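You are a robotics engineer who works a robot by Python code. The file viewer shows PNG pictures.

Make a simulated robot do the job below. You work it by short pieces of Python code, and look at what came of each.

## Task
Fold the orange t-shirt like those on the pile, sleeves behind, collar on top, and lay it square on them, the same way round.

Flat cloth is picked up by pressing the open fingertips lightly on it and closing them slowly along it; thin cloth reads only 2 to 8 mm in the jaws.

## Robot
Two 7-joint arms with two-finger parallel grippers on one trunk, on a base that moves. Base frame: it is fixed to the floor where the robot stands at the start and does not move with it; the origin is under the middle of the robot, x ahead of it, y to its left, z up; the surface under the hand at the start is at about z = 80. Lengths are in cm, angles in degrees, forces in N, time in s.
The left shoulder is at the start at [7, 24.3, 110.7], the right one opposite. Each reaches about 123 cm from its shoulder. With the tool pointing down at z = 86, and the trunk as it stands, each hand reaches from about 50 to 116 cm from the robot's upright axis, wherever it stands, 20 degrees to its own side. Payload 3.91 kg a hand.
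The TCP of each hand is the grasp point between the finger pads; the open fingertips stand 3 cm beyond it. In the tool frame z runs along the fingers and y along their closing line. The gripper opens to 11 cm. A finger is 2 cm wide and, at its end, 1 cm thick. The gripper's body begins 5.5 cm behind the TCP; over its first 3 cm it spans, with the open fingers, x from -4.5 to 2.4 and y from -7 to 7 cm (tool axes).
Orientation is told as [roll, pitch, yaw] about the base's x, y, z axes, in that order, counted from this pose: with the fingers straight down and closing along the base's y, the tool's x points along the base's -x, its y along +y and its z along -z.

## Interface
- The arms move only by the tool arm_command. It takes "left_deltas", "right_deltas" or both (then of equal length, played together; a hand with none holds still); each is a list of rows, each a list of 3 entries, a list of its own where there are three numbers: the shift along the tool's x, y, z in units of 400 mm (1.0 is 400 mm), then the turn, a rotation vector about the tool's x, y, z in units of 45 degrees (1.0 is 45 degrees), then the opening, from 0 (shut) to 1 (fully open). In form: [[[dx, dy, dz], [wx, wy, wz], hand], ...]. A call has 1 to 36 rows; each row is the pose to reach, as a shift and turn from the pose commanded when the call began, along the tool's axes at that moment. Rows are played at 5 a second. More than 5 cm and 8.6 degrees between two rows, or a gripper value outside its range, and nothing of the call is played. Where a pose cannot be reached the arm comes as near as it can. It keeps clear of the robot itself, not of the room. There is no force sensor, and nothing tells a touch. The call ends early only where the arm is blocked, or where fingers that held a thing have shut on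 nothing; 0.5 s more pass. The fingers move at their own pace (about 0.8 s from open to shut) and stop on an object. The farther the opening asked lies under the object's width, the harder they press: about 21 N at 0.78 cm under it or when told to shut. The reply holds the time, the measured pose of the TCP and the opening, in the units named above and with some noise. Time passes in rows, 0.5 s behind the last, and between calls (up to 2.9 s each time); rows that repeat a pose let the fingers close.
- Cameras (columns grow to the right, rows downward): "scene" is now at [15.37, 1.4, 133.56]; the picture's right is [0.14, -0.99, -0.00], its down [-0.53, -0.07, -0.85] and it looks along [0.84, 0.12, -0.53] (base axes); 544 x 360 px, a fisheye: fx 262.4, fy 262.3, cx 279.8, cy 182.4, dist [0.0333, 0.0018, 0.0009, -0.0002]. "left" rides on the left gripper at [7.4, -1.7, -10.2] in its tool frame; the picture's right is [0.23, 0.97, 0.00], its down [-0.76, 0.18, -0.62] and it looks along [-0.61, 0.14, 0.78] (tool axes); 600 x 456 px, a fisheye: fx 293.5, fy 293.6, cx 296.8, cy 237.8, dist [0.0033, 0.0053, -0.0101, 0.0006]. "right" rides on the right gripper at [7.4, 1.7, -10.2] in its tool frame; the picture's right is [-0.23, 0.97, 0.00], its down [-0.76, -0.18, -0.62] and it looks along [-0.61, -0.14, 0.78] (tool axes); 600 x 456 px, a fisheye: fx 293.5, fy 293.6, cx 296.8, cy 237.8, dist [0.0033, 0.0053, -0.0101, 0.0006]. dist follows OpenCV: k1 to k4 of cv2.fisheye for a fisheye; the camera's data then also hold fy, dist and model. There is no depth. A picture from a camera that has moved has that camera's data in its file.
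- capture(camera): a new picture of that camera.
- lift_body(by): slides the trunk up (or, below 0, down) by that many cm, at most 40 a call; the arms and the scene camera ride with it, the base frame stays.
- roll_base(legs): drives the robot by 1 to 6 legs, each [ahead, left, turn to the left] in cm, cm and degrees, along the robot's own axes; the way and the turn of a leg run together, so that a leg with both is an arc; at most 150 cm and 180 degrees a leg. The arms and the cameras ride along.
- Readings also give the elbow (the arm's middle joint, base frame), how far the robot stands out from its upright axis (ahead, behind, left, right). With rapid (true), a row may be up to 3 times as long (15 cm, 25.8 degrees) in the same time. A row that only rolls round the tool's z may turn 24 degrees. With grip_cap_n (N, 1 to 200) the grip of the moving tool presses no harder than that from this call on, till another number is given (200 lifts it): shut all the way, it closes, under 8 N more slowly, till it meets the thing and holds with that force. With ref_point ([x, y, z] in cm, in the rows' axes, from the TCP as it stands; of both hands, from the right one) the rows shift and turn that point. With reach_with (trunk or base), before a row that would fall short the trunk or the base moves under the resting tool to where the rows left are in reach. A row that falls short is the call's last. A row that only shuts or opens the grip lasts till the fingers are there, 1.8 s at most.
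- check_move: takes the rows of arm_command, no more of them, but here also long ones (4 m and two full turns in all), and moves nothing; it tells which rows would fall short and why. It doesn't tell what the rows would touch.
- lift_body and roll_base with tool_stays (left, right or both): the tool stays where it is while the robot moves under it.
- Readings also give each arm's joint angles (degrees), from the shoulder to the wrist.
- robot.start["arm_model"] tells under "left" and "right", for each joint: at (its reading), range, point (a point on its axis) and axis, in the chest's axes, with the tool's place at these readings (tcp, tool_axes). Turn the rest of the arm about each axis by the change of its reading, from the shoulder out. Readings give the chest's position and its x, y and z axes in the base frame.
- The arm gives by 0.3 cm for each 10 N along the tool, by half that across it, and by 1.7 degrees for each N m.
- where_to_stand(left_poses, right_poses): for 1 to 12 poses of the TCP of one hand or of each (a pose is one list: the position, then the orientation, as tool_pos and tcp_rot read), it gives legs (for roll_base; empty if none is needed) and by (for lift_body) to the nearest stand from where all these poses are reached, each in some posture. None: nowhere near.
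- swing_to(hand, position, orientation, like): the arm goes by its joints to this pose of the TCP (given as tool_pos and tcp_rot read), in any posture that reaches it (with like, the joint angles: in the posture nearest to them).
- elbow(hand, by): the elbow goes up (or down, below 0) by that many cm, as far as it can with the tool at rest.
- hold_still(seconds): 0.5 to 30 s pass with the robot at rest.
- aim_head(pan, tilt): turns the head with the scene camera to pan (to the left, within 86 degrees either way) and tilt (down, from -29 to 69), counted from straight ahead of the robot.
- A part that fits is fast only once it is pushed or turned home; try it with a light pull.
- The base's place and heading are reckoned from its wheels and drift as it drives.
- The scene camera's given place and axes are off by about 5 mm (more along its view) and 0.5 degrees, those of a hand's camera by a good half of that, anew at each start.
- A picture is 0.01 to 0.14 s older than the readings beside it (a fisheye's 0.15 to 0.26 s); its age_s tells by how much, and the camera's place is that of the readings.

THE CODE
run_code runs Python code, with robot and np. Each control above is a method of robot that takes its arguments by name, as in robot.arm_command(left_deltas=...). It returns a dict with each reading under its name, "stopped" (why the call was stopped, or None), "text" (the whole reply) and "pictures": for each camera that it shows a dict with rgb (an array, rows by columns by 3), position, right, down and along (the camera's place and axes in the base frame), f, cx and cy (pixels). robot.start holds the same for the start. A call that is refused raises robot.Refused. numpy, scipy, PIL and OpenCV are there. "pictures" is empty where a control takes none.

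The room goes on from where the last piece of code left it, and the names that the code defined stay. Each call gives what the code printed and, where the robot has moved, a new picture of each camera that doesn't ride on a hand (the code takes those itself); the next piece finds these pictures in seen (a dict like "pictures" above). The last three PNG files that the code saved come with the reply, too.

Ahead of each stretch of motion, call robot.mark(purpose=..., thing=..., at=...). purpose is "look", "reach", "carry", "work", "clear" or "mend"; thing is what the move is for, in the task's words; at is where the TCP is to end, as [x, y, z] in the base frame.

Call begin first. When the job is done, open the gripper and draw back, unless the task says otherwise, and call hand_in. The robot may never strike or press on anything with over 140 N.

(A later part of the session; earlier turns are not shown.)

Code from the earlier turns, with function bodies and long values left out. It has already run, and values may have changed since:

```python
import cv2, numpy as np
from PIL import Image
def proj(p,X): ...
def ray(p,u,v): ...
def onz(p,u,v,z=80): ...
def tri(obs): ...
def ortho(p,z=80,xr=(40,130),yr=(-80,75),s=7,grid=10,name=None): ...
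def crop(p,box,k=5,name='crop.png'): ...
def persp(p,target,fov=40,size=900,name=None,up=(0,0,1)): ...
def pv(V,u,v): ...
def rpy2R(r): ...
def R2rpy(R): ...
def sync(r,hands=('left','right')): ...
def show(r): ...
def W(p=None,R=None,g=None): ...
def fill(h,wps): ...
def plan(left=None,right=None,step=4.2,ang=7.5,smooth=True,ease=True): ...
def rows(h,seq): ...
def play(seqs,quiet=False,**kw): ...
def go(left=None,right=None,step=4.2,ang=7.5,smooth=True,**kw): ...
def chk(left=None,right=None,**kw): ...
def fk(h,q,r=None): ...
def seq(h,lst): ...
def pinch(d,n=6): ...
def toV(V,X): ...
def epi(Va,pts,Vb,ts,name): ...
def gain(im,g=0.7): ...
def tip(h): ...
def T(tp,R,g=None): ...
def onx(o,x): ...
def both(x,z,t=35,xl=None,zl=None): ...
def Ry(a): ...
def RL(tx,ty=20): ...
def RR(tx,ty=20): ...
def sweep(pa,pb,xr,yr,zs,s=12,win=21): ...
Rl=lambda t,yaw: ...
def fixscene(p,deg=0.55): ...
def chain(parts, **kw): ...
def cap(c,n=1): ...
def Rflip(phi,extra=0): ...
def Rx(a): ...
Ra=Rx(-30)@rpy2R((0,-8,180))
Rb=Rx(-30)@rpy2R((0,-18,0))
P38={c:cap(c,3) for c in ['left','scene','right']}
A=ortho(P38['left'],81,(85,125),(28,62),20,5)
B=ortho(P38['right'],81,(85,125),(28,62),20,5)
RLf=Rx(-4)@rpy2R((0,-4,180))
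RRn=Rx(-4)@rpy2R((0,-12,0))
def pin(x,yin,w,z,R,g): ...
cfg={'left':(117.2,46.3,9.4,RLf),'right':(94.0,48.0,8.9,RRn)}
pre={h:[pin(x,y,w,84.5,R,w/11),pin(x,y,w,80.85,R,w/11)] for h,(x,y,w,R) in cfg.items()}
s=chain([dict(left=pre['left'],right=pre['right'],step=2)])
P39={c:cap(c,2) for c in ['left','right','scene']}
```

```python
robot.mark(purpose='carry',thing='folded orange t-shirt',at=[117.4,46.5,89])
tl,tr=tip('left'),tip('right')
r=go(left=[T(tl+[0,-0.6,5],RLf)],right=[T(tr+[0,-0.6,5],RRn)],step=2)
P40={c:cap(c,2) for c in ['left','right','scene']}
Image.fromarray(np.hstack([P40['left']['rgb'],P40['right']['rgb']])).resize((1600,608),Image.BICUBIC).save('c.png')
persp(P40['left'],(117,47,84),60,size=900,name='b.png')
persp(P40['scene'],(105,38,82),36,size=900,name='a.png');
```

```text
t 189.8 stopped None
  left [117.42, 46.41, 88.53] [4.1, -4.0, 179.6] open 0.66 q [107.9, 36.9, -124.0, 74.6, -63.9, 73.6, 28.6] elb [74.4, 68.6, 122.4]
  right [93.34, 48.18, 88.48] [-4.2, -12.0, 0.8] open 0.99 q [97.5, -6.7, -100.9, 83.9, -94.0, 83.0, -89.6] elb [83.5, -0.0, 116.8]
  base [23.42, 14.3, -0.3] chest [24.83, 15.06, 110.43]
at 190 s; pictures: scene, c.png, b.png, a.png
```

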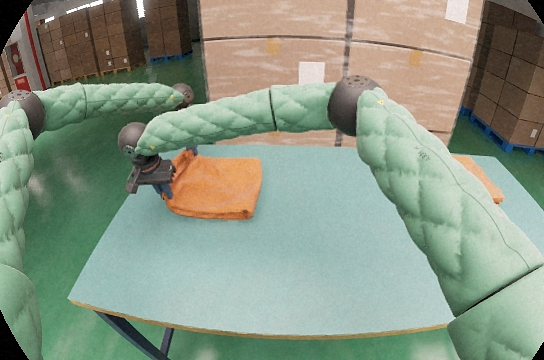

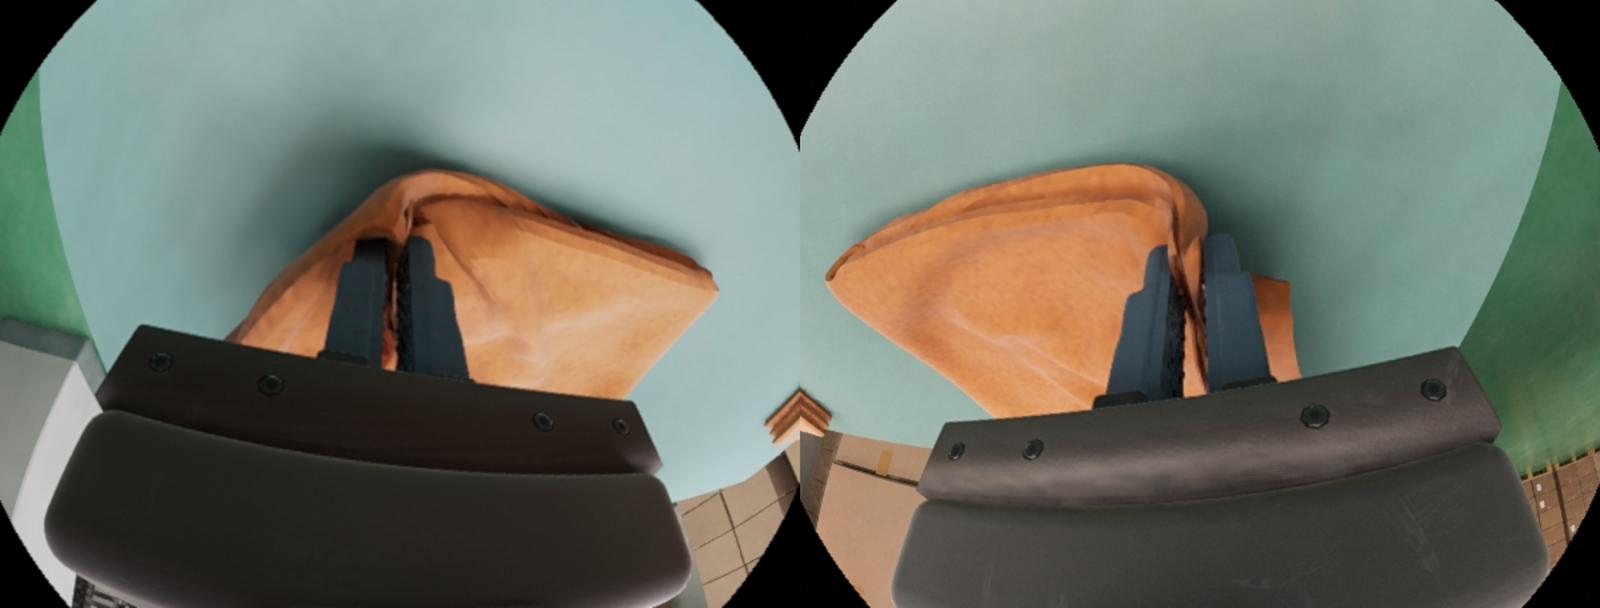

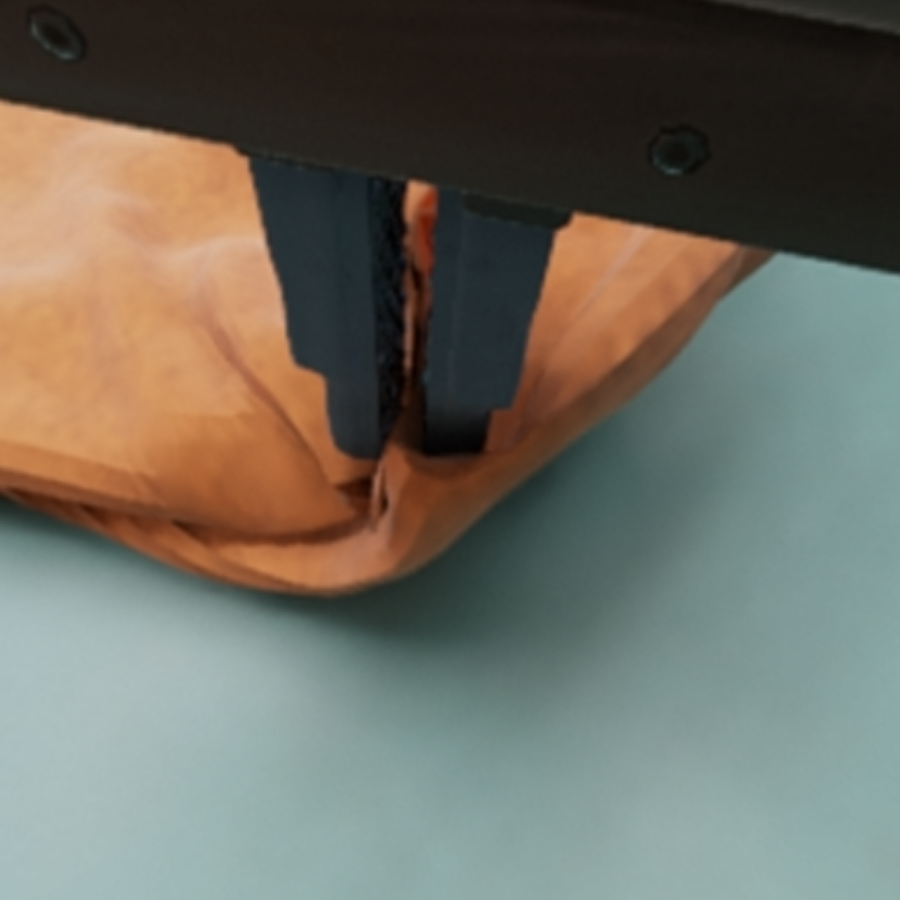

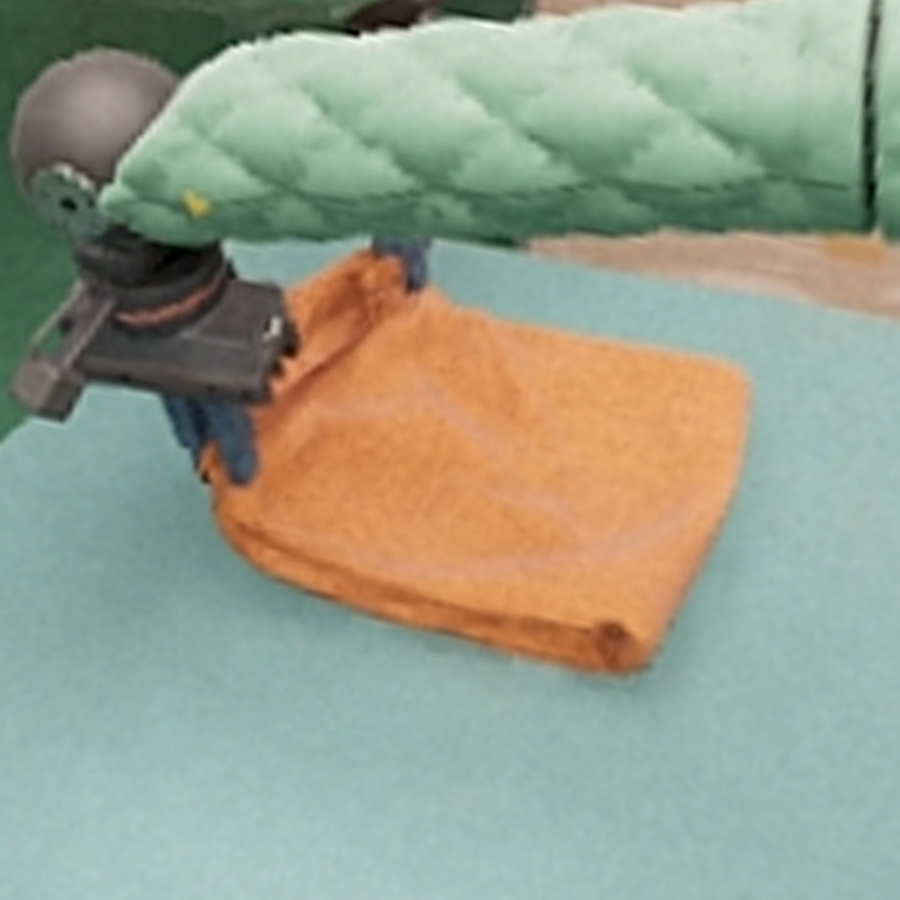

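```python
tl,tr=tip('left'),tip('right'); print(tl,tr)
RL2=Rx(4)@rpy2R((0,0,180)); RR2=Rx(4)@rpy2R((0,-14,0))
wl=[T((117.3,42,97),RLf),T((117.4,37.5,108),RL2),T((117.5,36.5,116),RL2)]
wr=[T((94.1,43.6,97),RRn),T((94.2,39,108),RR2),T((94.3,38,116),RR2)]
chk(left=wl,right=wr)
robot.mark(purpose='carry',thing='folded orange t-shirt',at=[117.5,36.3,119])
r=go(left=wl,right=wr,step=3)
P41={c:cap(c,2) for c in ['left','right','scene']}
Image.fromarray(np.hstack([P41['left']['rgb'],P41['right']['rgb']])).resize((1600,608),Image.BICUBIC).save('c.png')
persp(P41['scene'],(105,38,102),40,size=900,name='a.png');
```

```text
[117.2    46.3    85.508] [94.    48.    85.508]
8 every row is in reach
t 193.9 stopped None
  left [117.44, 36.19, 119.01] [-3.8, 0.0, 179.9] open 0.66 q [124.0, 27.0, -119.3, 69.0, -61.5, 92.0, 34.4] elb [73.0, 60.3, 136.9]
  right [93.51, 37.69, 118.99] [4.1, -13.8, -1.0] open 0.96 q [112.2, 7.2, -85.6, 91.3, -81.8, 91.1, -94.5] elb [80.5, -13.0, 131.3]
  base [23.42, 14.3, -0.3] chest [24.84, 14.87, 110.51]
at 194 s; pictures: scene, c.png, a.png
```

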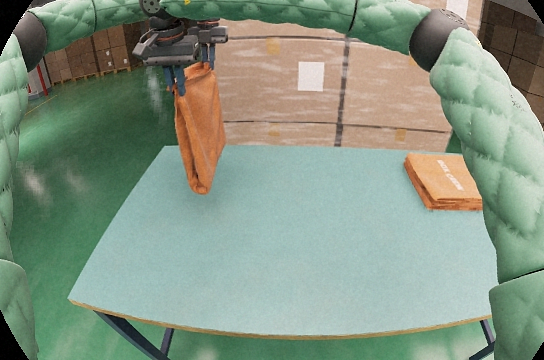

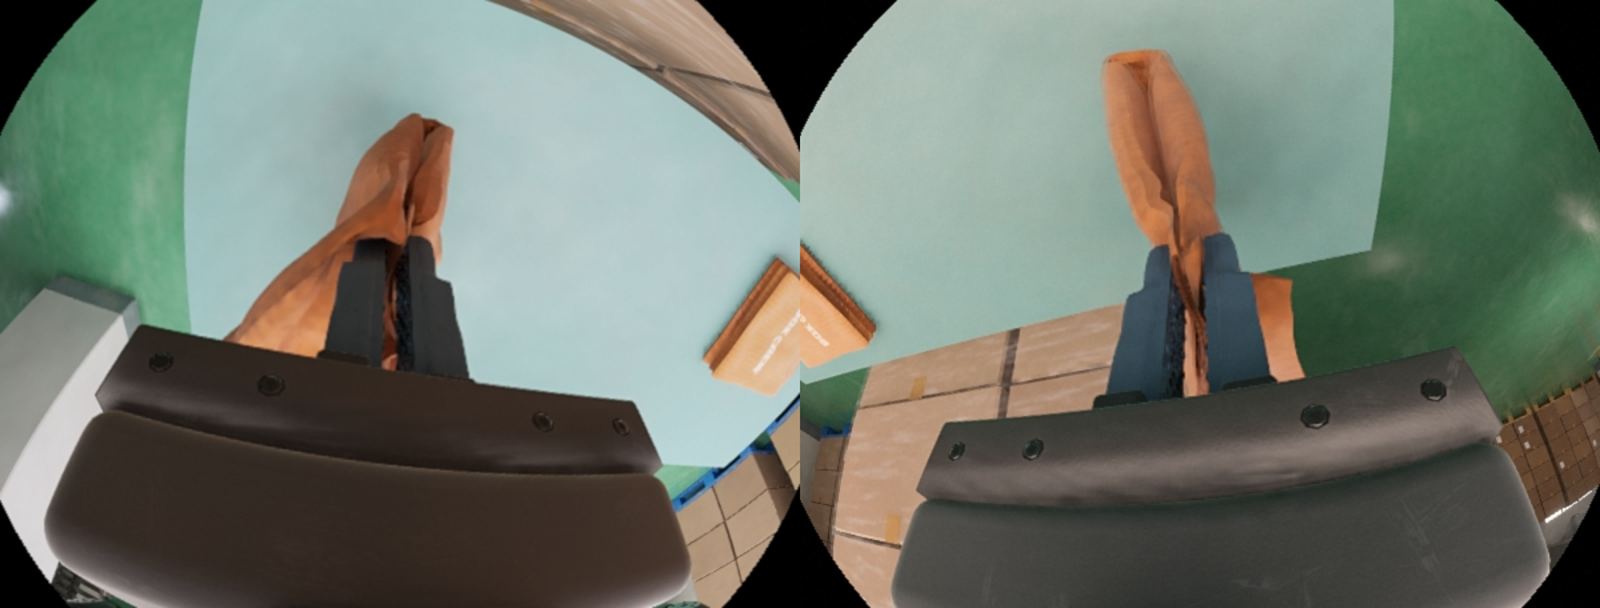

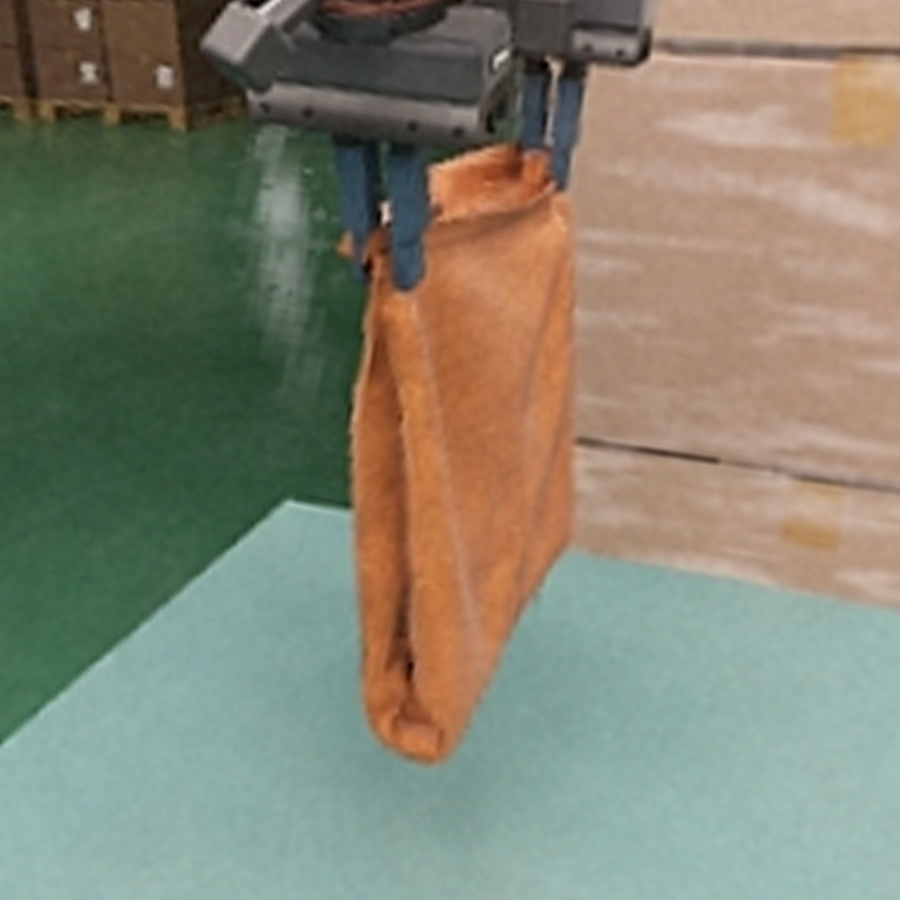

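```python
robot.mark(purpose='carry',thing='folded orange t-shirt',at=[117.3,-33.8,119])
r=robot.roll_base(legs=[[0,-70,0]]); show(r); sync(r)
```

```text
t 198.7 stopped None
  left [117.37, -33.53, 119.04] [-3.9, 0.0, 179.8] open 0.66 q [124.0, 26.9, -119.3, 69.0, -61.5, 92.0, 34.4] elb [73.0, -9.3, 136.9]
  right [93.45, -31.97, 118.99] [4.2, -13.8, -1.2] open 0.96 q [112.2, 7.2, -85.6, 91.3, -81.8, 91.1, -94.5] elb [80.3, -82.6, 131.3]
  base [23.46, -55.13, -0.5] chest [24.73, -54.65, 110.52]
at 199 s; pictures: scene
```

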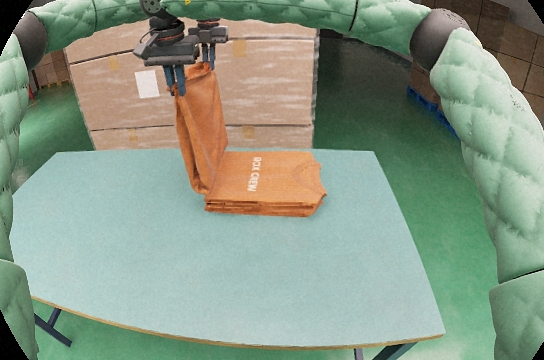

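```python
P42={c:cap(c,3) for c in ['left','right','scene']}
A=ortho(P42['left'],85.2,(85,128),(-75,-22),15,5);B=ortho(P42['right'],85.2,(85,128),(-75,-22),15,5)
Image.fromarray(np.hstack([A,B])).save('b.png')
Vs=persp(P42['scene'],(105,-45,98),46,size=1100,name='a.png')
ortho(P42['scene'],85.2,(85,128),(-75,-22),15,5,'c.png');
```

```text
at 201 s; pictures: b.png, a.png, c.png
```

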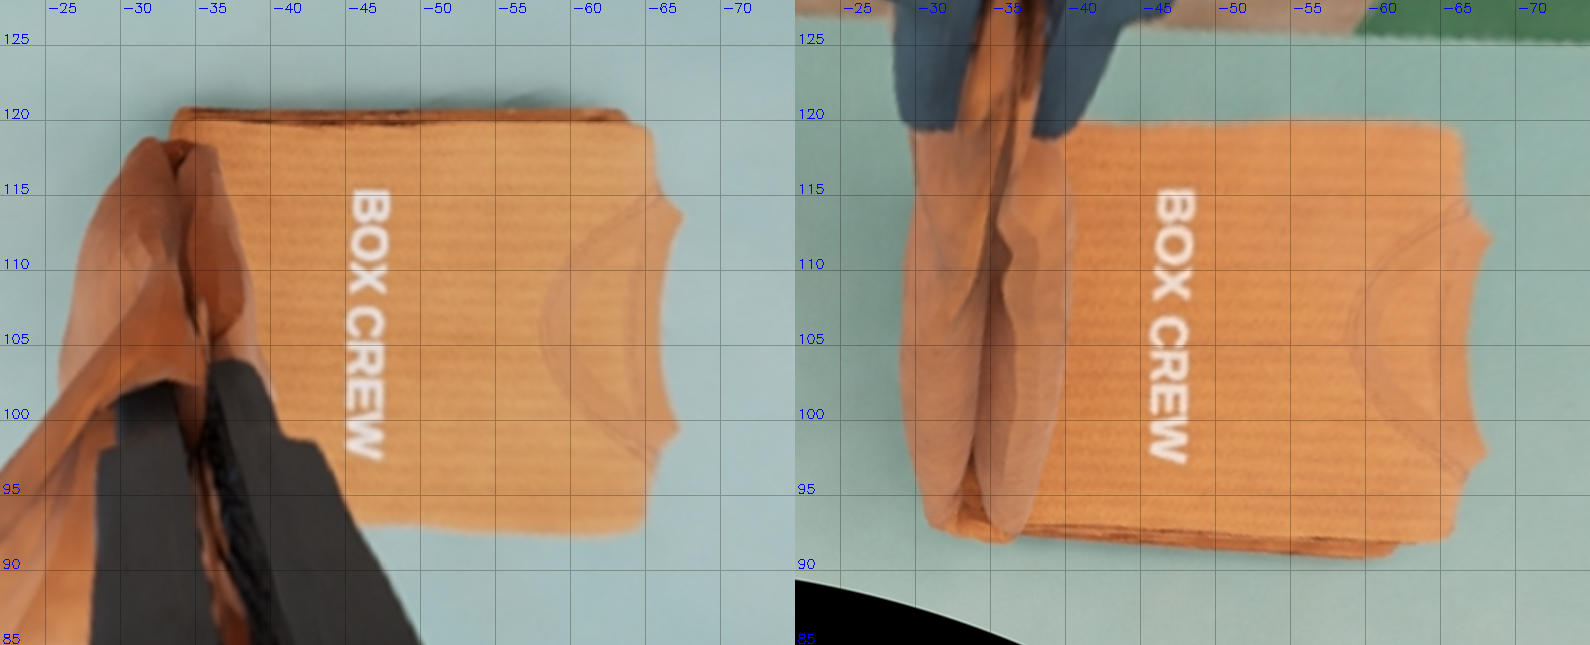

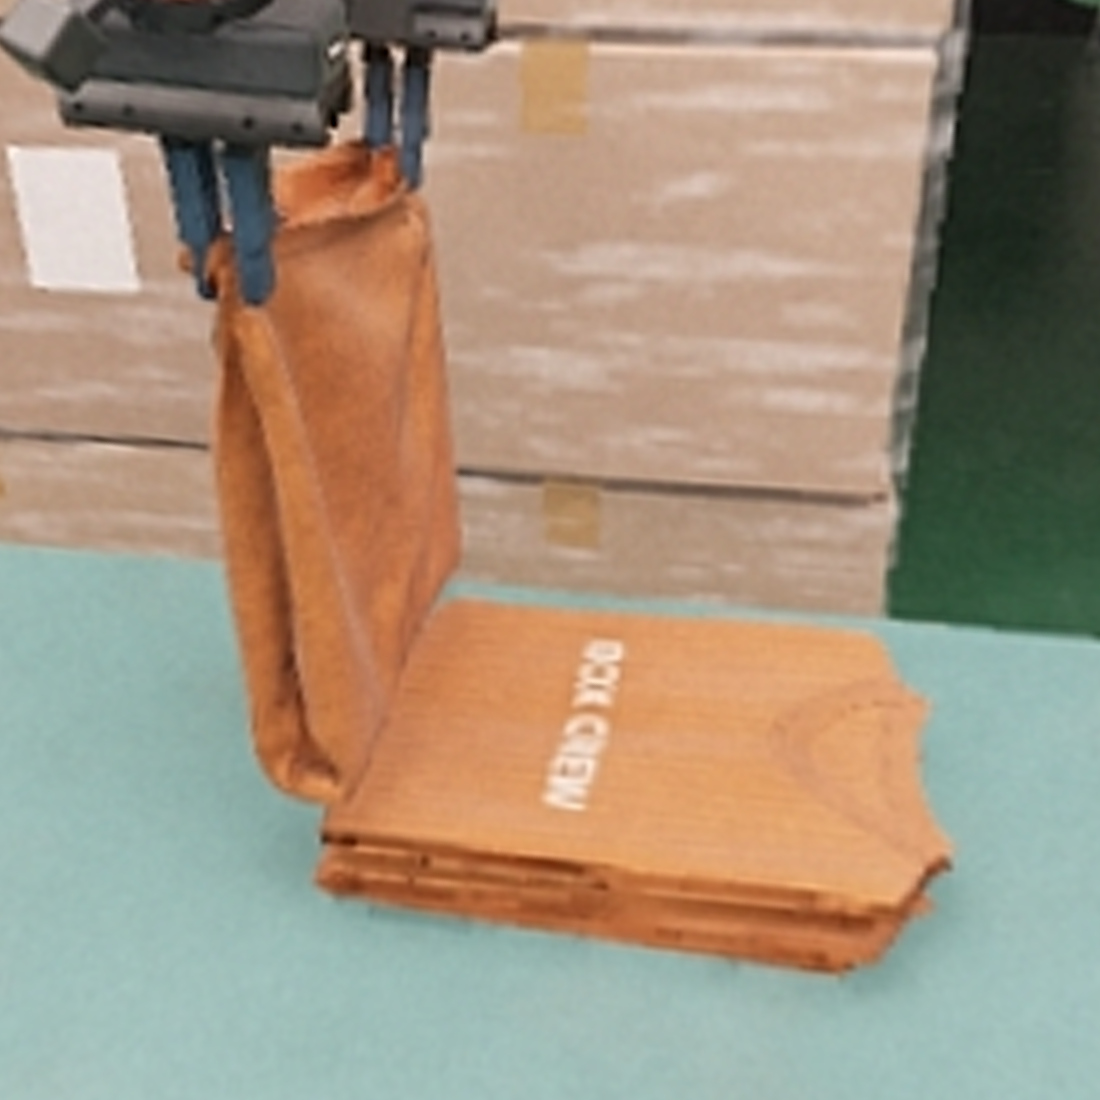

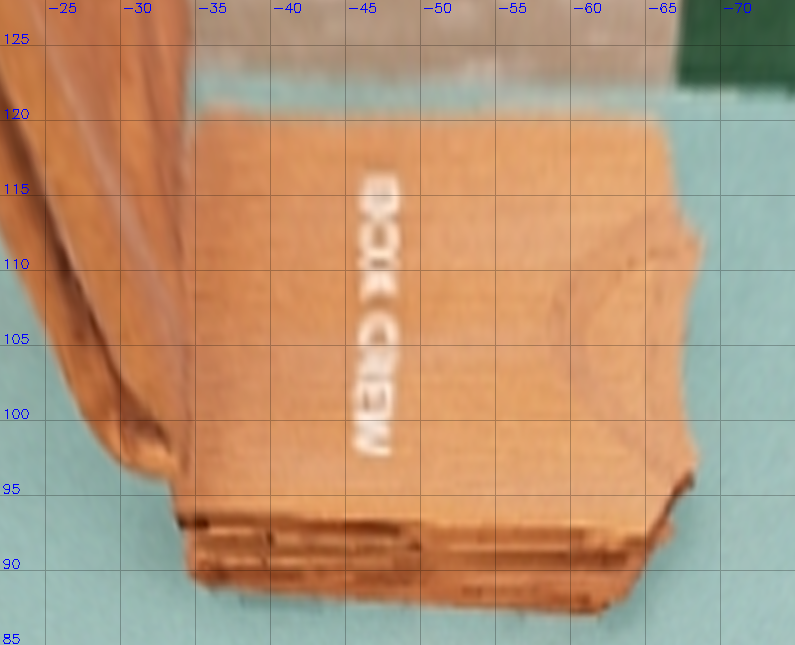

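```python
path=[(-31,112.5,5),(-37.5,110.8,11),(-45,107.6,18),(-51,102.5,25),(-55.3,96.3,31),(-57.6,91,35),(-58.2,88.2,36)]
wl=[T((118.2,y-1.0+0.6*i/6,z),Rx(t)@rpy2R((0,0,179))) for i,(y,z,t) in enumerate(path)]
wr=[T((95.0,y+0.2,z),Rx(t)@rpy2R((0,-12,-1))) for i,(y,z,t) in enumerate(path)]
chk(left=wl,right=wr)
robot.mark(purpose='carry',thing='folded orange t-shirt (onto the pile)',at=wl[-1][0].round(1).tolist())
r=go(left=wl,right=wr,step=2.2)
P43={c:cap(c,3) for c in ['left','right','scene']}
A=ortho(P43['left'],86.5,(85,128),(-75,-22),15,5);B=ortho(P43['right'],86.5,(85,128),(-75,-22),15,5)
Image.fromarray(np.hstack([A,B])).save('b.png')
Vs=persp(P43['scene'],(105,-50,87),34,size=1100,name='a.png')
Image.fromarray(np.hstack([P43['left']['rgb'],P43['right']['rgb']])).resize((1600,608),Image.BICUBIC).save('c.png')
```

```text
13 every row is in reach
t 206.6 stopped None
  left [118.29, -60.32, 90.56] [-35.9, -0.6, 179.4] open 0.63 q [105.2, -4.4, -128.0, 55.2, -76.6, 96.6, 50.1] elb [83.0, -38.0, 122.6]
  right [94.44, -59.61, 90.52] [36.6, -9.2, -7.7] open 0.96 q [82.6, 46.7, -86.1, 118.3, -96.4, 53.5, -104.1] elb [69.6, -116.2, 105.8]
  base [23.46, -55.11, -0.5] chest [24.69, -55.17, 110.6]
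at 207 s; pictures: scene, b.png, a.png, c.png
```

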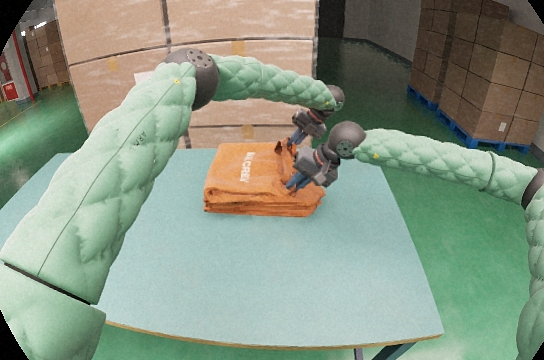

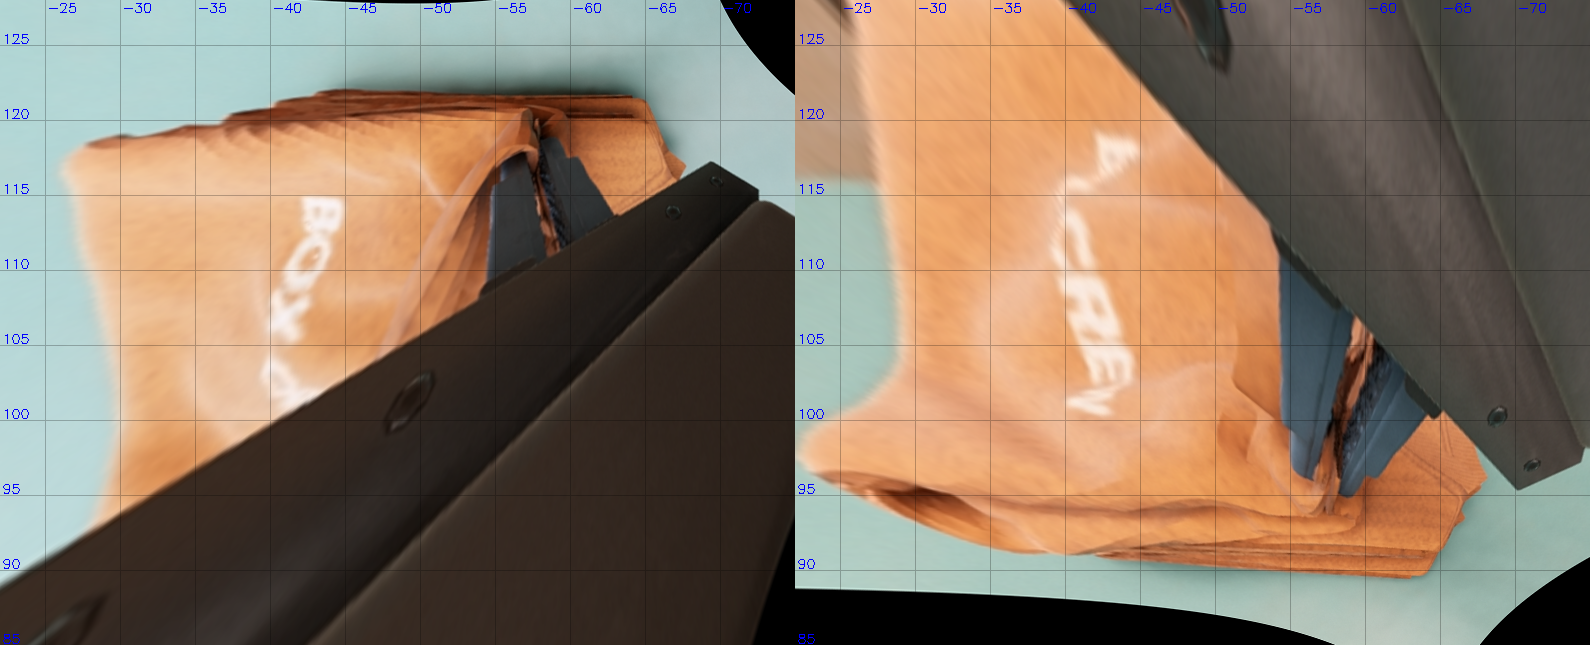

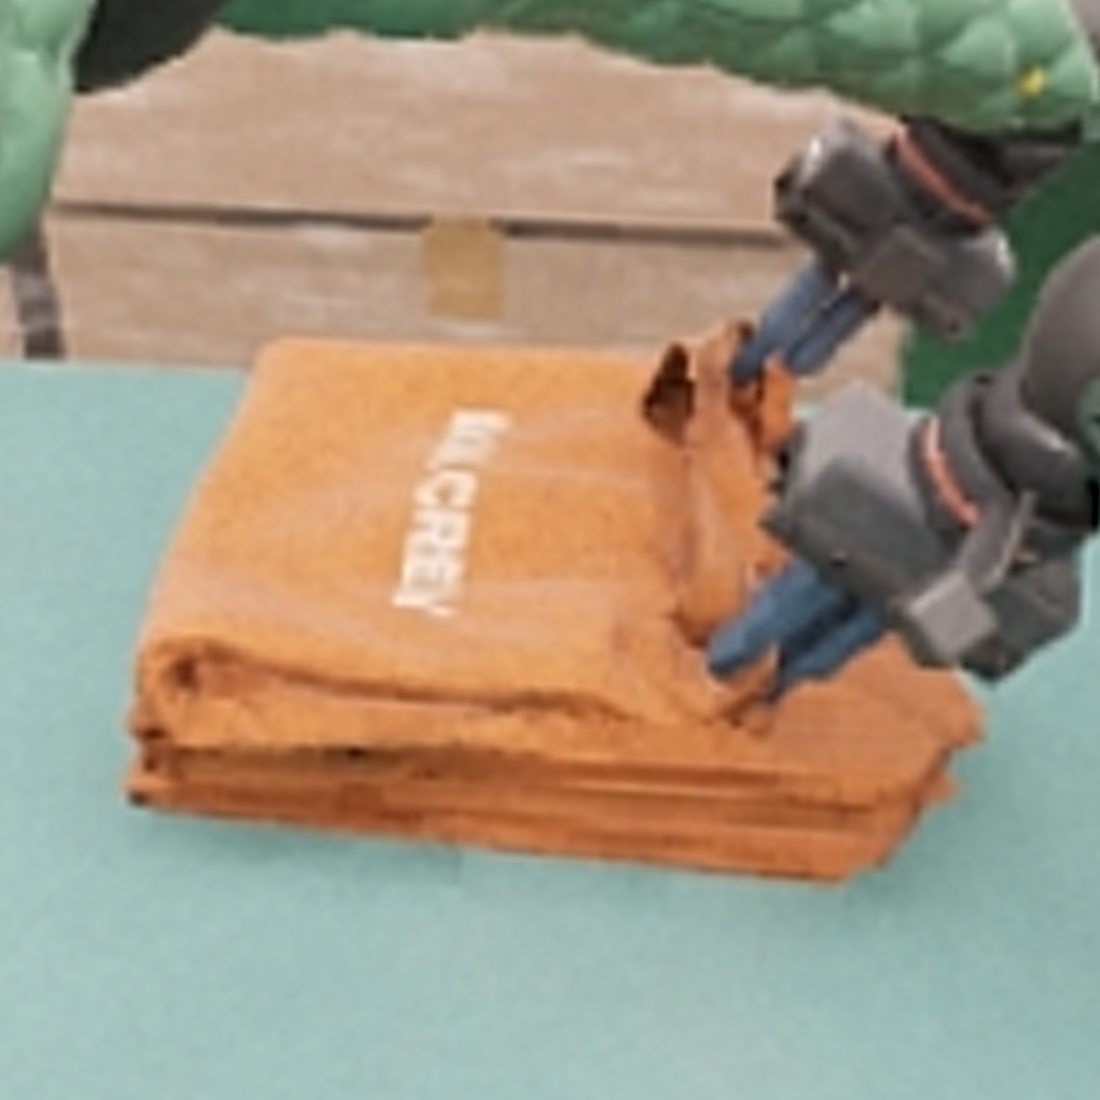

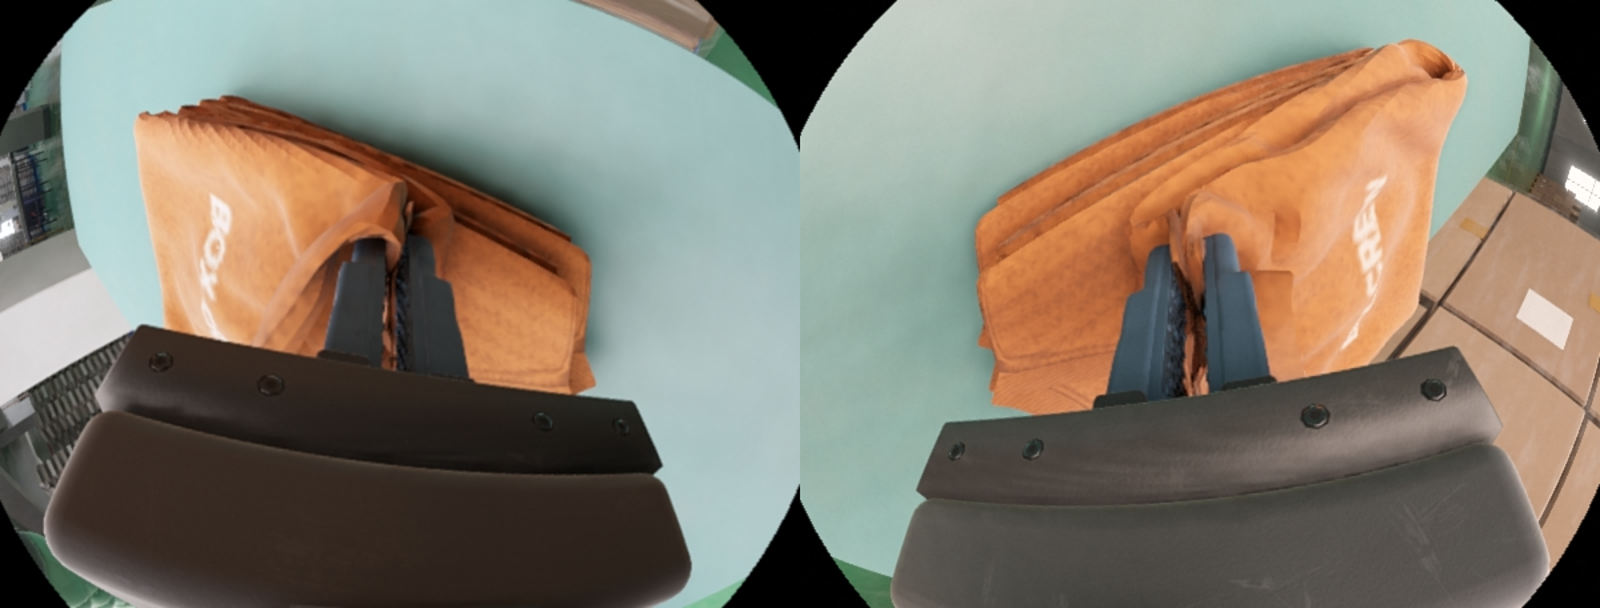

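```python
def outer(h,x,y,z,t,w):
    R=Rx(t)@(rpy2R((0,0,179)) if h=='left' else rpy2R((0,-8,-1)))
    e=Rx(t)@np.array([0,1.,0])
    return T(np.array([x,y,z])-e*w/2,R,w/11)
path=[(-58.0,88.5,32,2.0),(-58.8,88.2,22,2.6),(-61.5,87.6,15,2.6),(-65,86.9,12,2.6),(-68.5,86.7,12,2.6),(-71,88.5,12,2.6),(-71.5,93,10,2.6)]
wl=[outer('left',118.0,y-0.4,z,t,w) for y,z,t,w in path]; wr=[outer('right',95.0,y+0.2,z,t,w) for y,z,t,w in path]
chk(left=wl,right=wr)
robot.mark(purpose='work',thing='collar end of the folded orange t-shirt (let go and brush flat)',at=wl[-1][0].round(1).tolist())
s=chain([('grip',{'left':[0.14,0.16],'right':[0.16,0.17]}),dict(left=wl,right=wr,step=1.6,ang=5)])
r=play(s)
P44={c:cap(c,3) for c in ['left','right','scene']}
A=ortho(P44['left'],86.5,(85,128),(-78,-25),15,5);B=ortho(P44['right'],86.5,(85,128),(-78,-25),15,5)
Image.fromarray(np.hstack([A,B])).save('b.png')
Vs=persp(P44['scene'],(105,-52,87),34,size=1100,name='a.png')
Image.fromarray(np.hstack([P44['left']['rgb'],P44['right']['rgb']])).resize((1600,608),Image.BICUBIC).save('c.png')
```

```text
7 every row is in reach
t 210.9 stopped None
  left [118.07, -73.66, 95.56] [-10.1, -0.4, 179.0] open 2.46 q [103.8, -6.6, -114.1, 48.6, -69.1, 88.2, 50.0] elb [82.7, -40.5, 121.7]
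  right [94.68, -72.98, 95.57] [10.3, -7.5, -2.3] open 2.43 q [95.0, 51.8, -90.9, 117.1, -89.5, 78.8, -113.1] elb [66.4, -119.5, 113.6]
  base [23.46, -55.11, -0.5] chest [24.7, -55.25, 110.4]
at 212 s; pictures: scene, b.png, a.png, c.png
```

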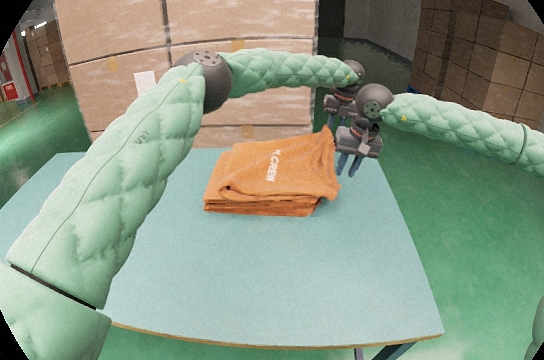

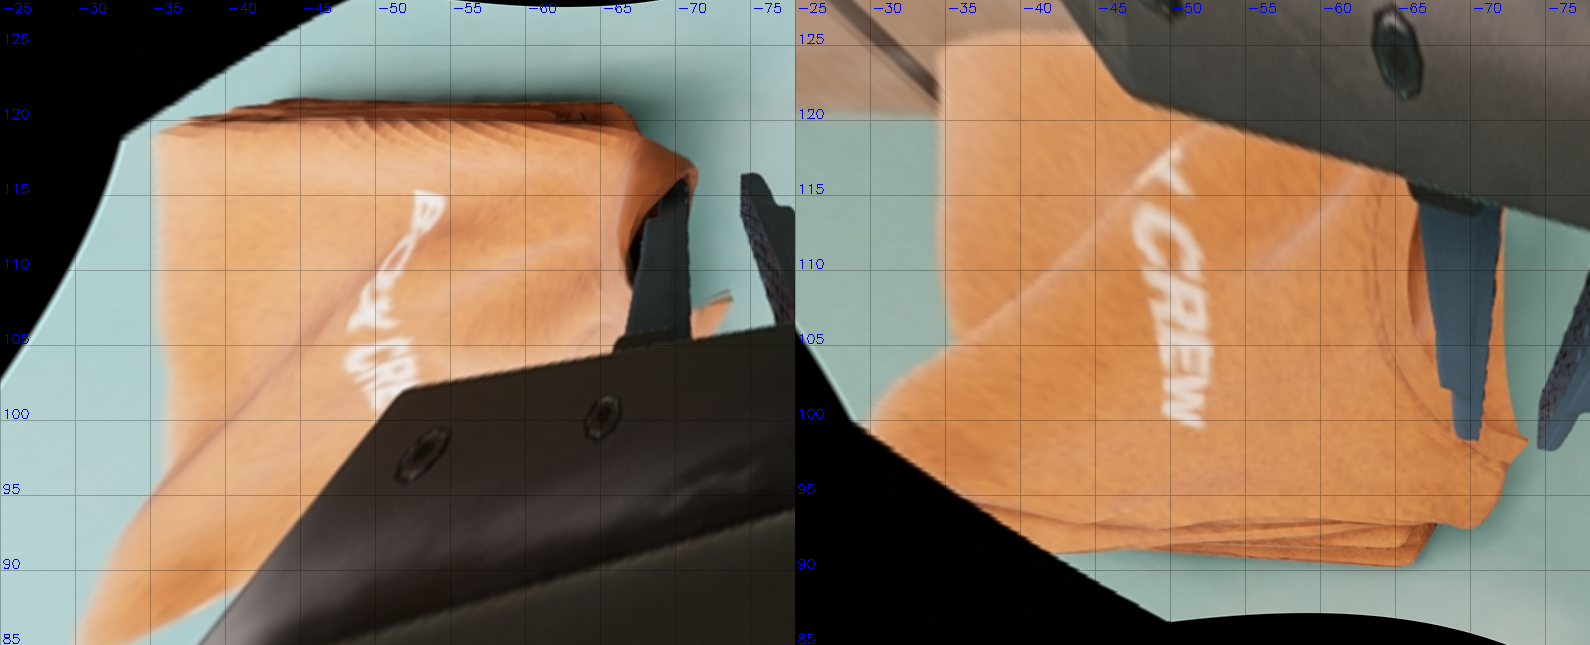

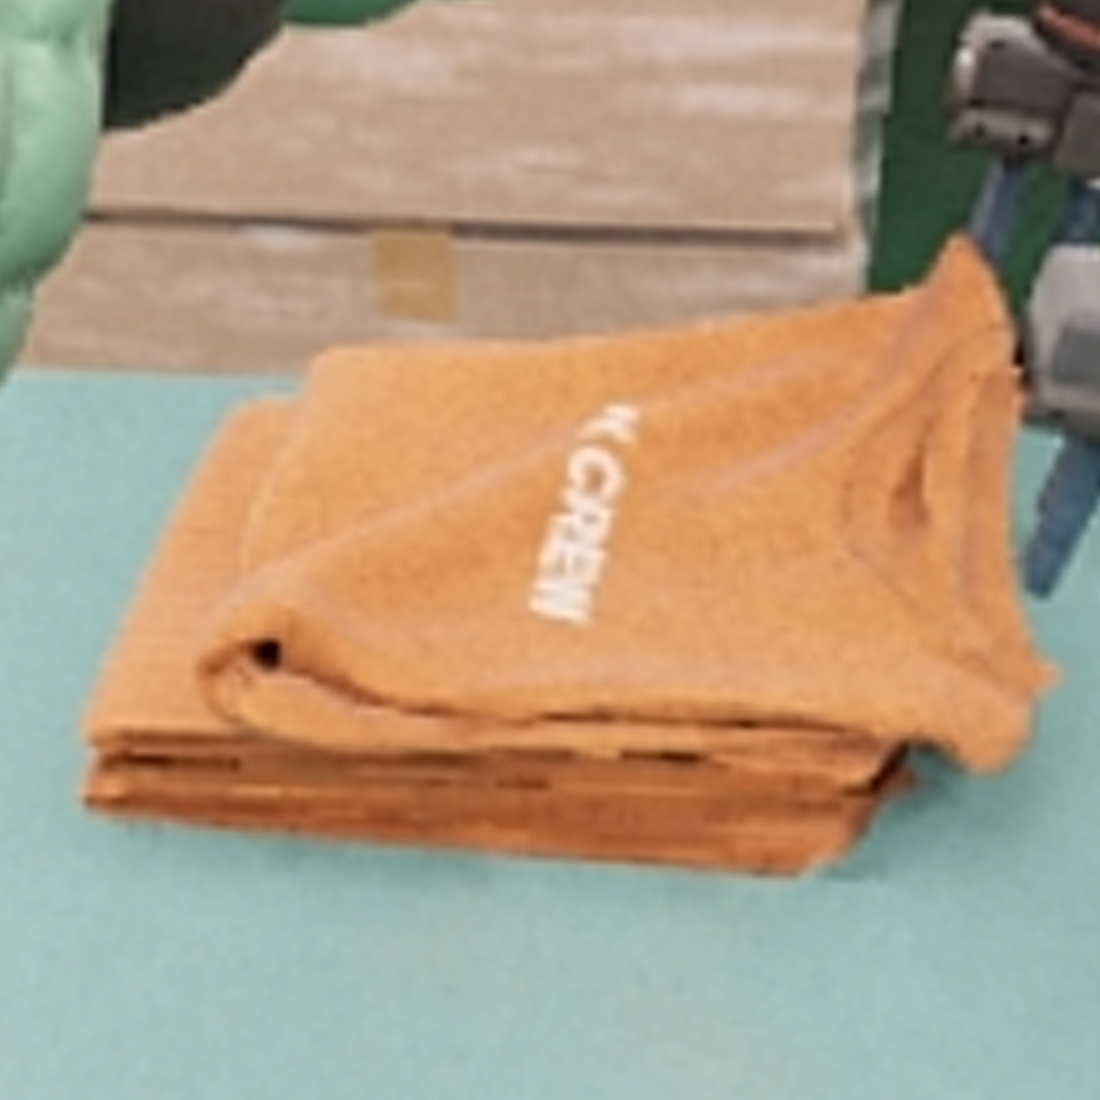

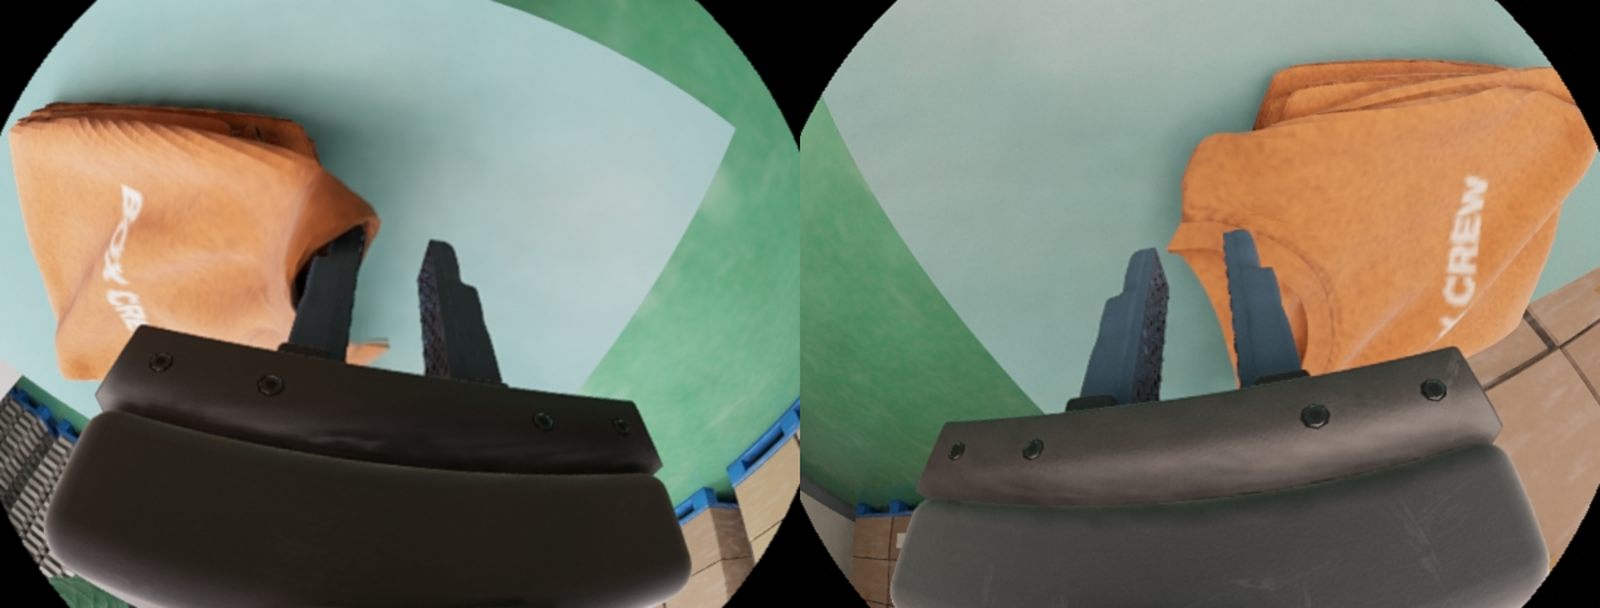

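```python
def outerL(x,y,z,t,tx,w):
    R=Ry(-tx)@Rx(t)@rpy2R((0,0,179)); e=-R[:,1]
    return T(np.array([x,y,z])-e*w/2,R,w/11)
a=outerL(118.2,-67,88.6,45,8,2.5); ax=a[1][:,2]
wl=[outerL(118.1,-69,90.5,28,4,2.5),a,[a[0]-ax*5,a[1],a[2]],[a[0]-ax*7+[0,0,2],a[1],a[2]]]
chk(left=wl)
```

```text
8 every row is in reach
at 212 s; pictures: scene
```

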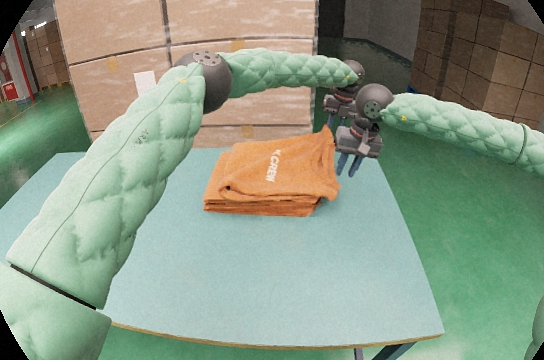

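```python
robot.mark(purpose='mend',thing='far shoulder corner of the folded orange t-shirt (free the finger)',at=wl[-1][0].round(1).tolist())
r=go(left=wl,step=2,ang=6.5)
P45={c:cap(c,3) for c in ['left','right','scene']}
Vs=persp(P45['scene'],(105,-52,87),34,size=1100,name='a.png')
Image.fromarray(np.hstack([P45['left']['rgb'],P45['right']['rgb']])).resize((1600,608),Image.BICUBIC).save('c.png')
```

```text
t 214.6 stopped None
  left [117.39, -74.86, 96.6] [-45.1, 7.3, 179.4] open 2.43 q [101.7, -20.5, -124.2, 35.1, -86.7, 108.2, 49.0] elb [79.5, -52.6, 118.6]
  right [94.66, -72.97, 95.58] [10.3, -7.6, -2.3] open 2.43 q [95.0, 51.6, -90.9, 117.0, -89.6, 78.9, -113.0] elb [66.5, -119.4, 113.7]
  base [23.46, -55.11, -0.5] chest [24.65, -55.37, 110.48]
at 215 s; pictures: scene, a.png, c.png
```

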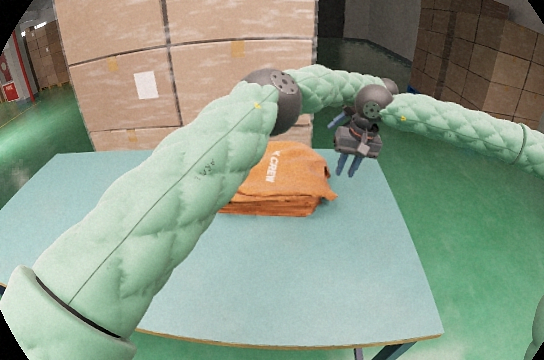

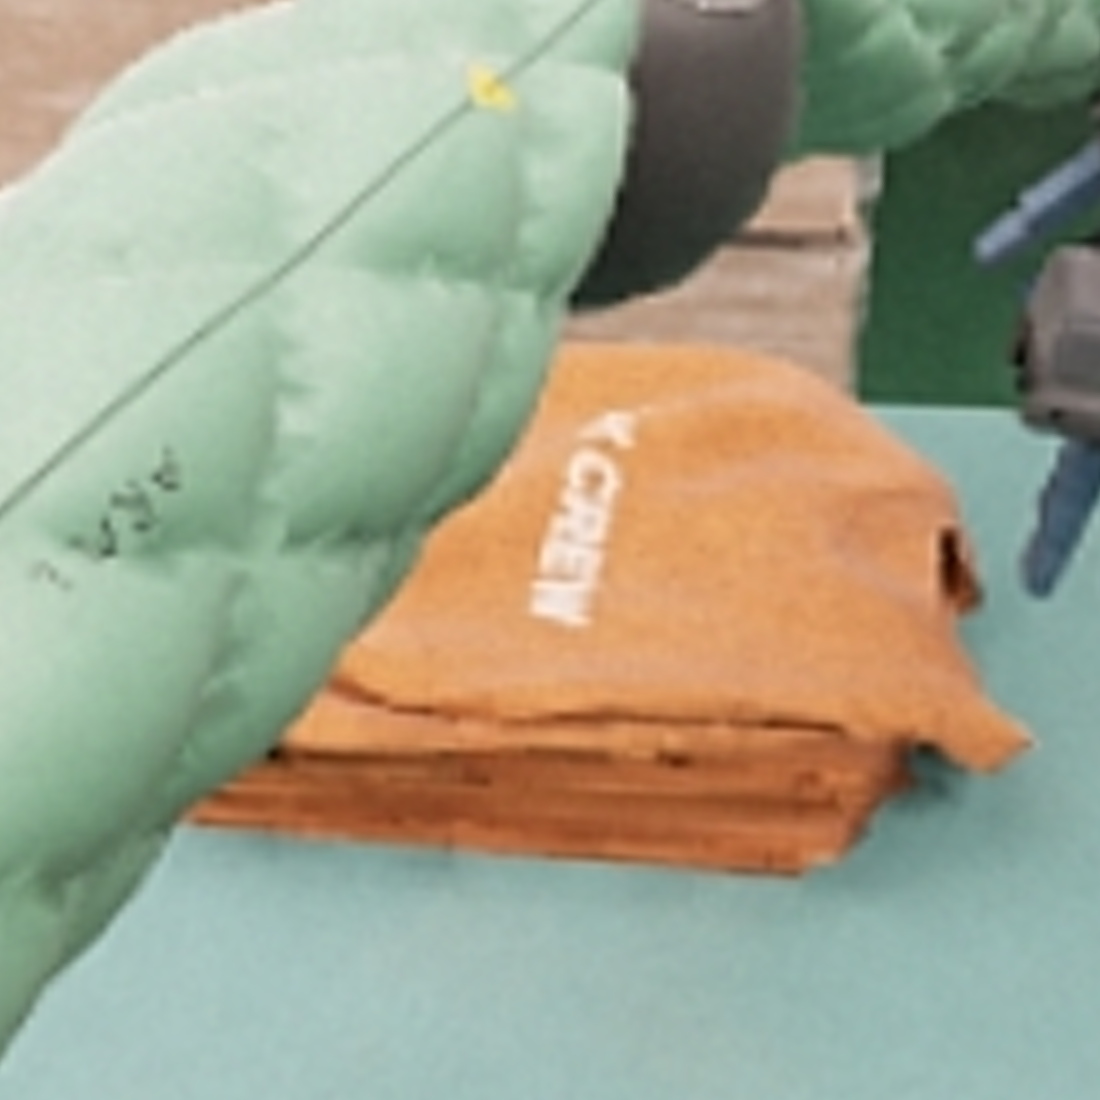

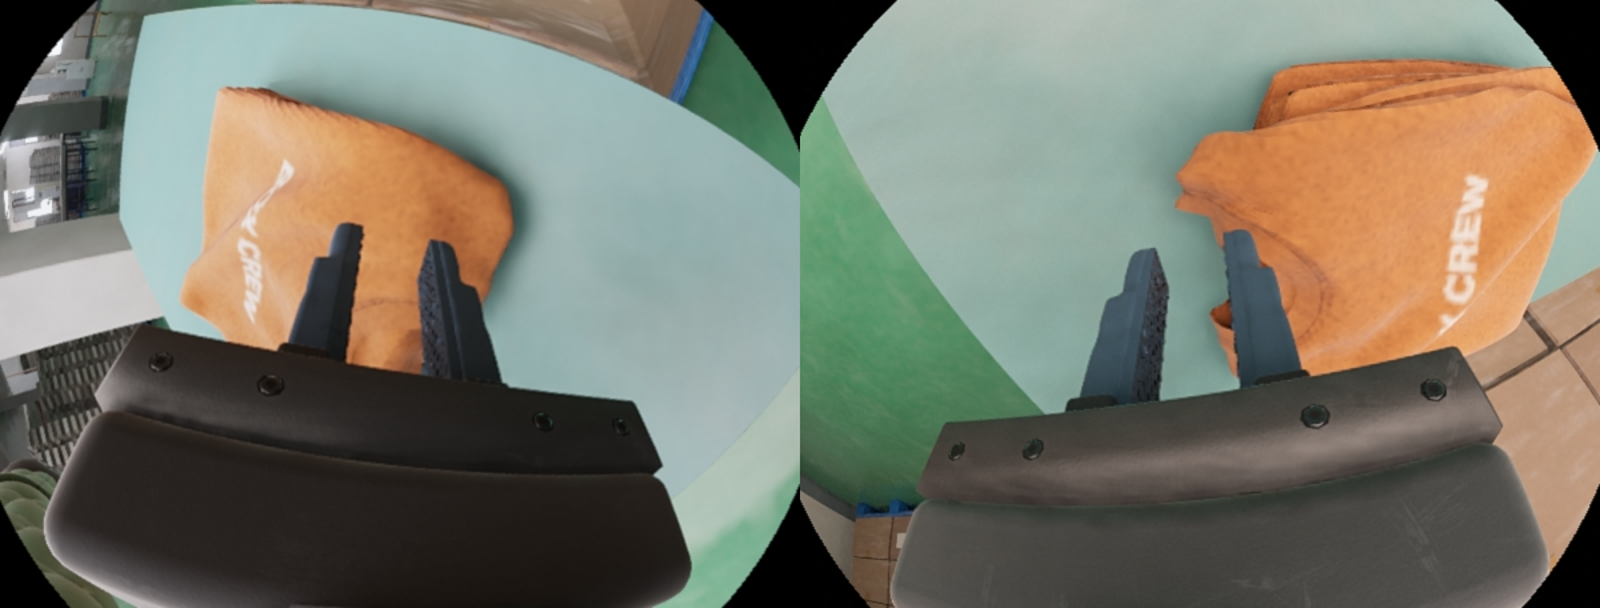

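```python
wl=[T((117,-58,98),Rx(22)@rpy2R((0,0,179)),0.4),T((116,-38,97),rpy2R((0,-3,179)),0.6)]
wr=[T((95.5,-57,97),Rx(5)@rpy2R((0,-10,-1)),0.4),T((96,-38,97),rpy2R((0,-12,-1)),0.6)]
chk(left=wl,right=wr)
robot.mark(purpose='mend',thing='folded end of the orange t-shirt (to pull it back square)',at=[116,-38,100])
r=go(left=wl,right=wr)
P46={c:cap(c,3) for c in ['left','right','scene']}
A=ortho(P46['left'],87,(85,128),(-78,-25),15,5);B=ortho(P46['right'],87,(85,128),(-78,-25),15,5)
Image.fromarray(np.hstack([A,B])).save('b.png')
Vs=persp(P46['scene'],(105,-52,87),34,size=1100,name='a.png')
Image.fromarray(np.hstack([P46['left']['rgb'],P46['right']['rgb']])).resize((1600,608),Image.BICUBIC).save('c.png')
```

```text
9 every row is in reach
t 218.4 stopped None
  left [116.16, -38.01, 99.91] [0.0, -3.1, 178.9] open 6.63 q [106.4, 30.7, -106.8, 77.0, -72.9, 87.2, 42.7] elb [77.4, -6.3, 123.1]
  right [95.49, -37.93, 99.89] [-0.2, -11.8, -1.0] open 6.69 q [100.6, 12.6, -92.4, 99.2, -92.3, 87.7, -92.6] elb [83.0, -87.5, 120.2]
  base [23.46, -55.11, -0.5] chest [24.77, -54.62, 110.5]
at 218 s; pictures: scene, b.png, a.png, c.png
```

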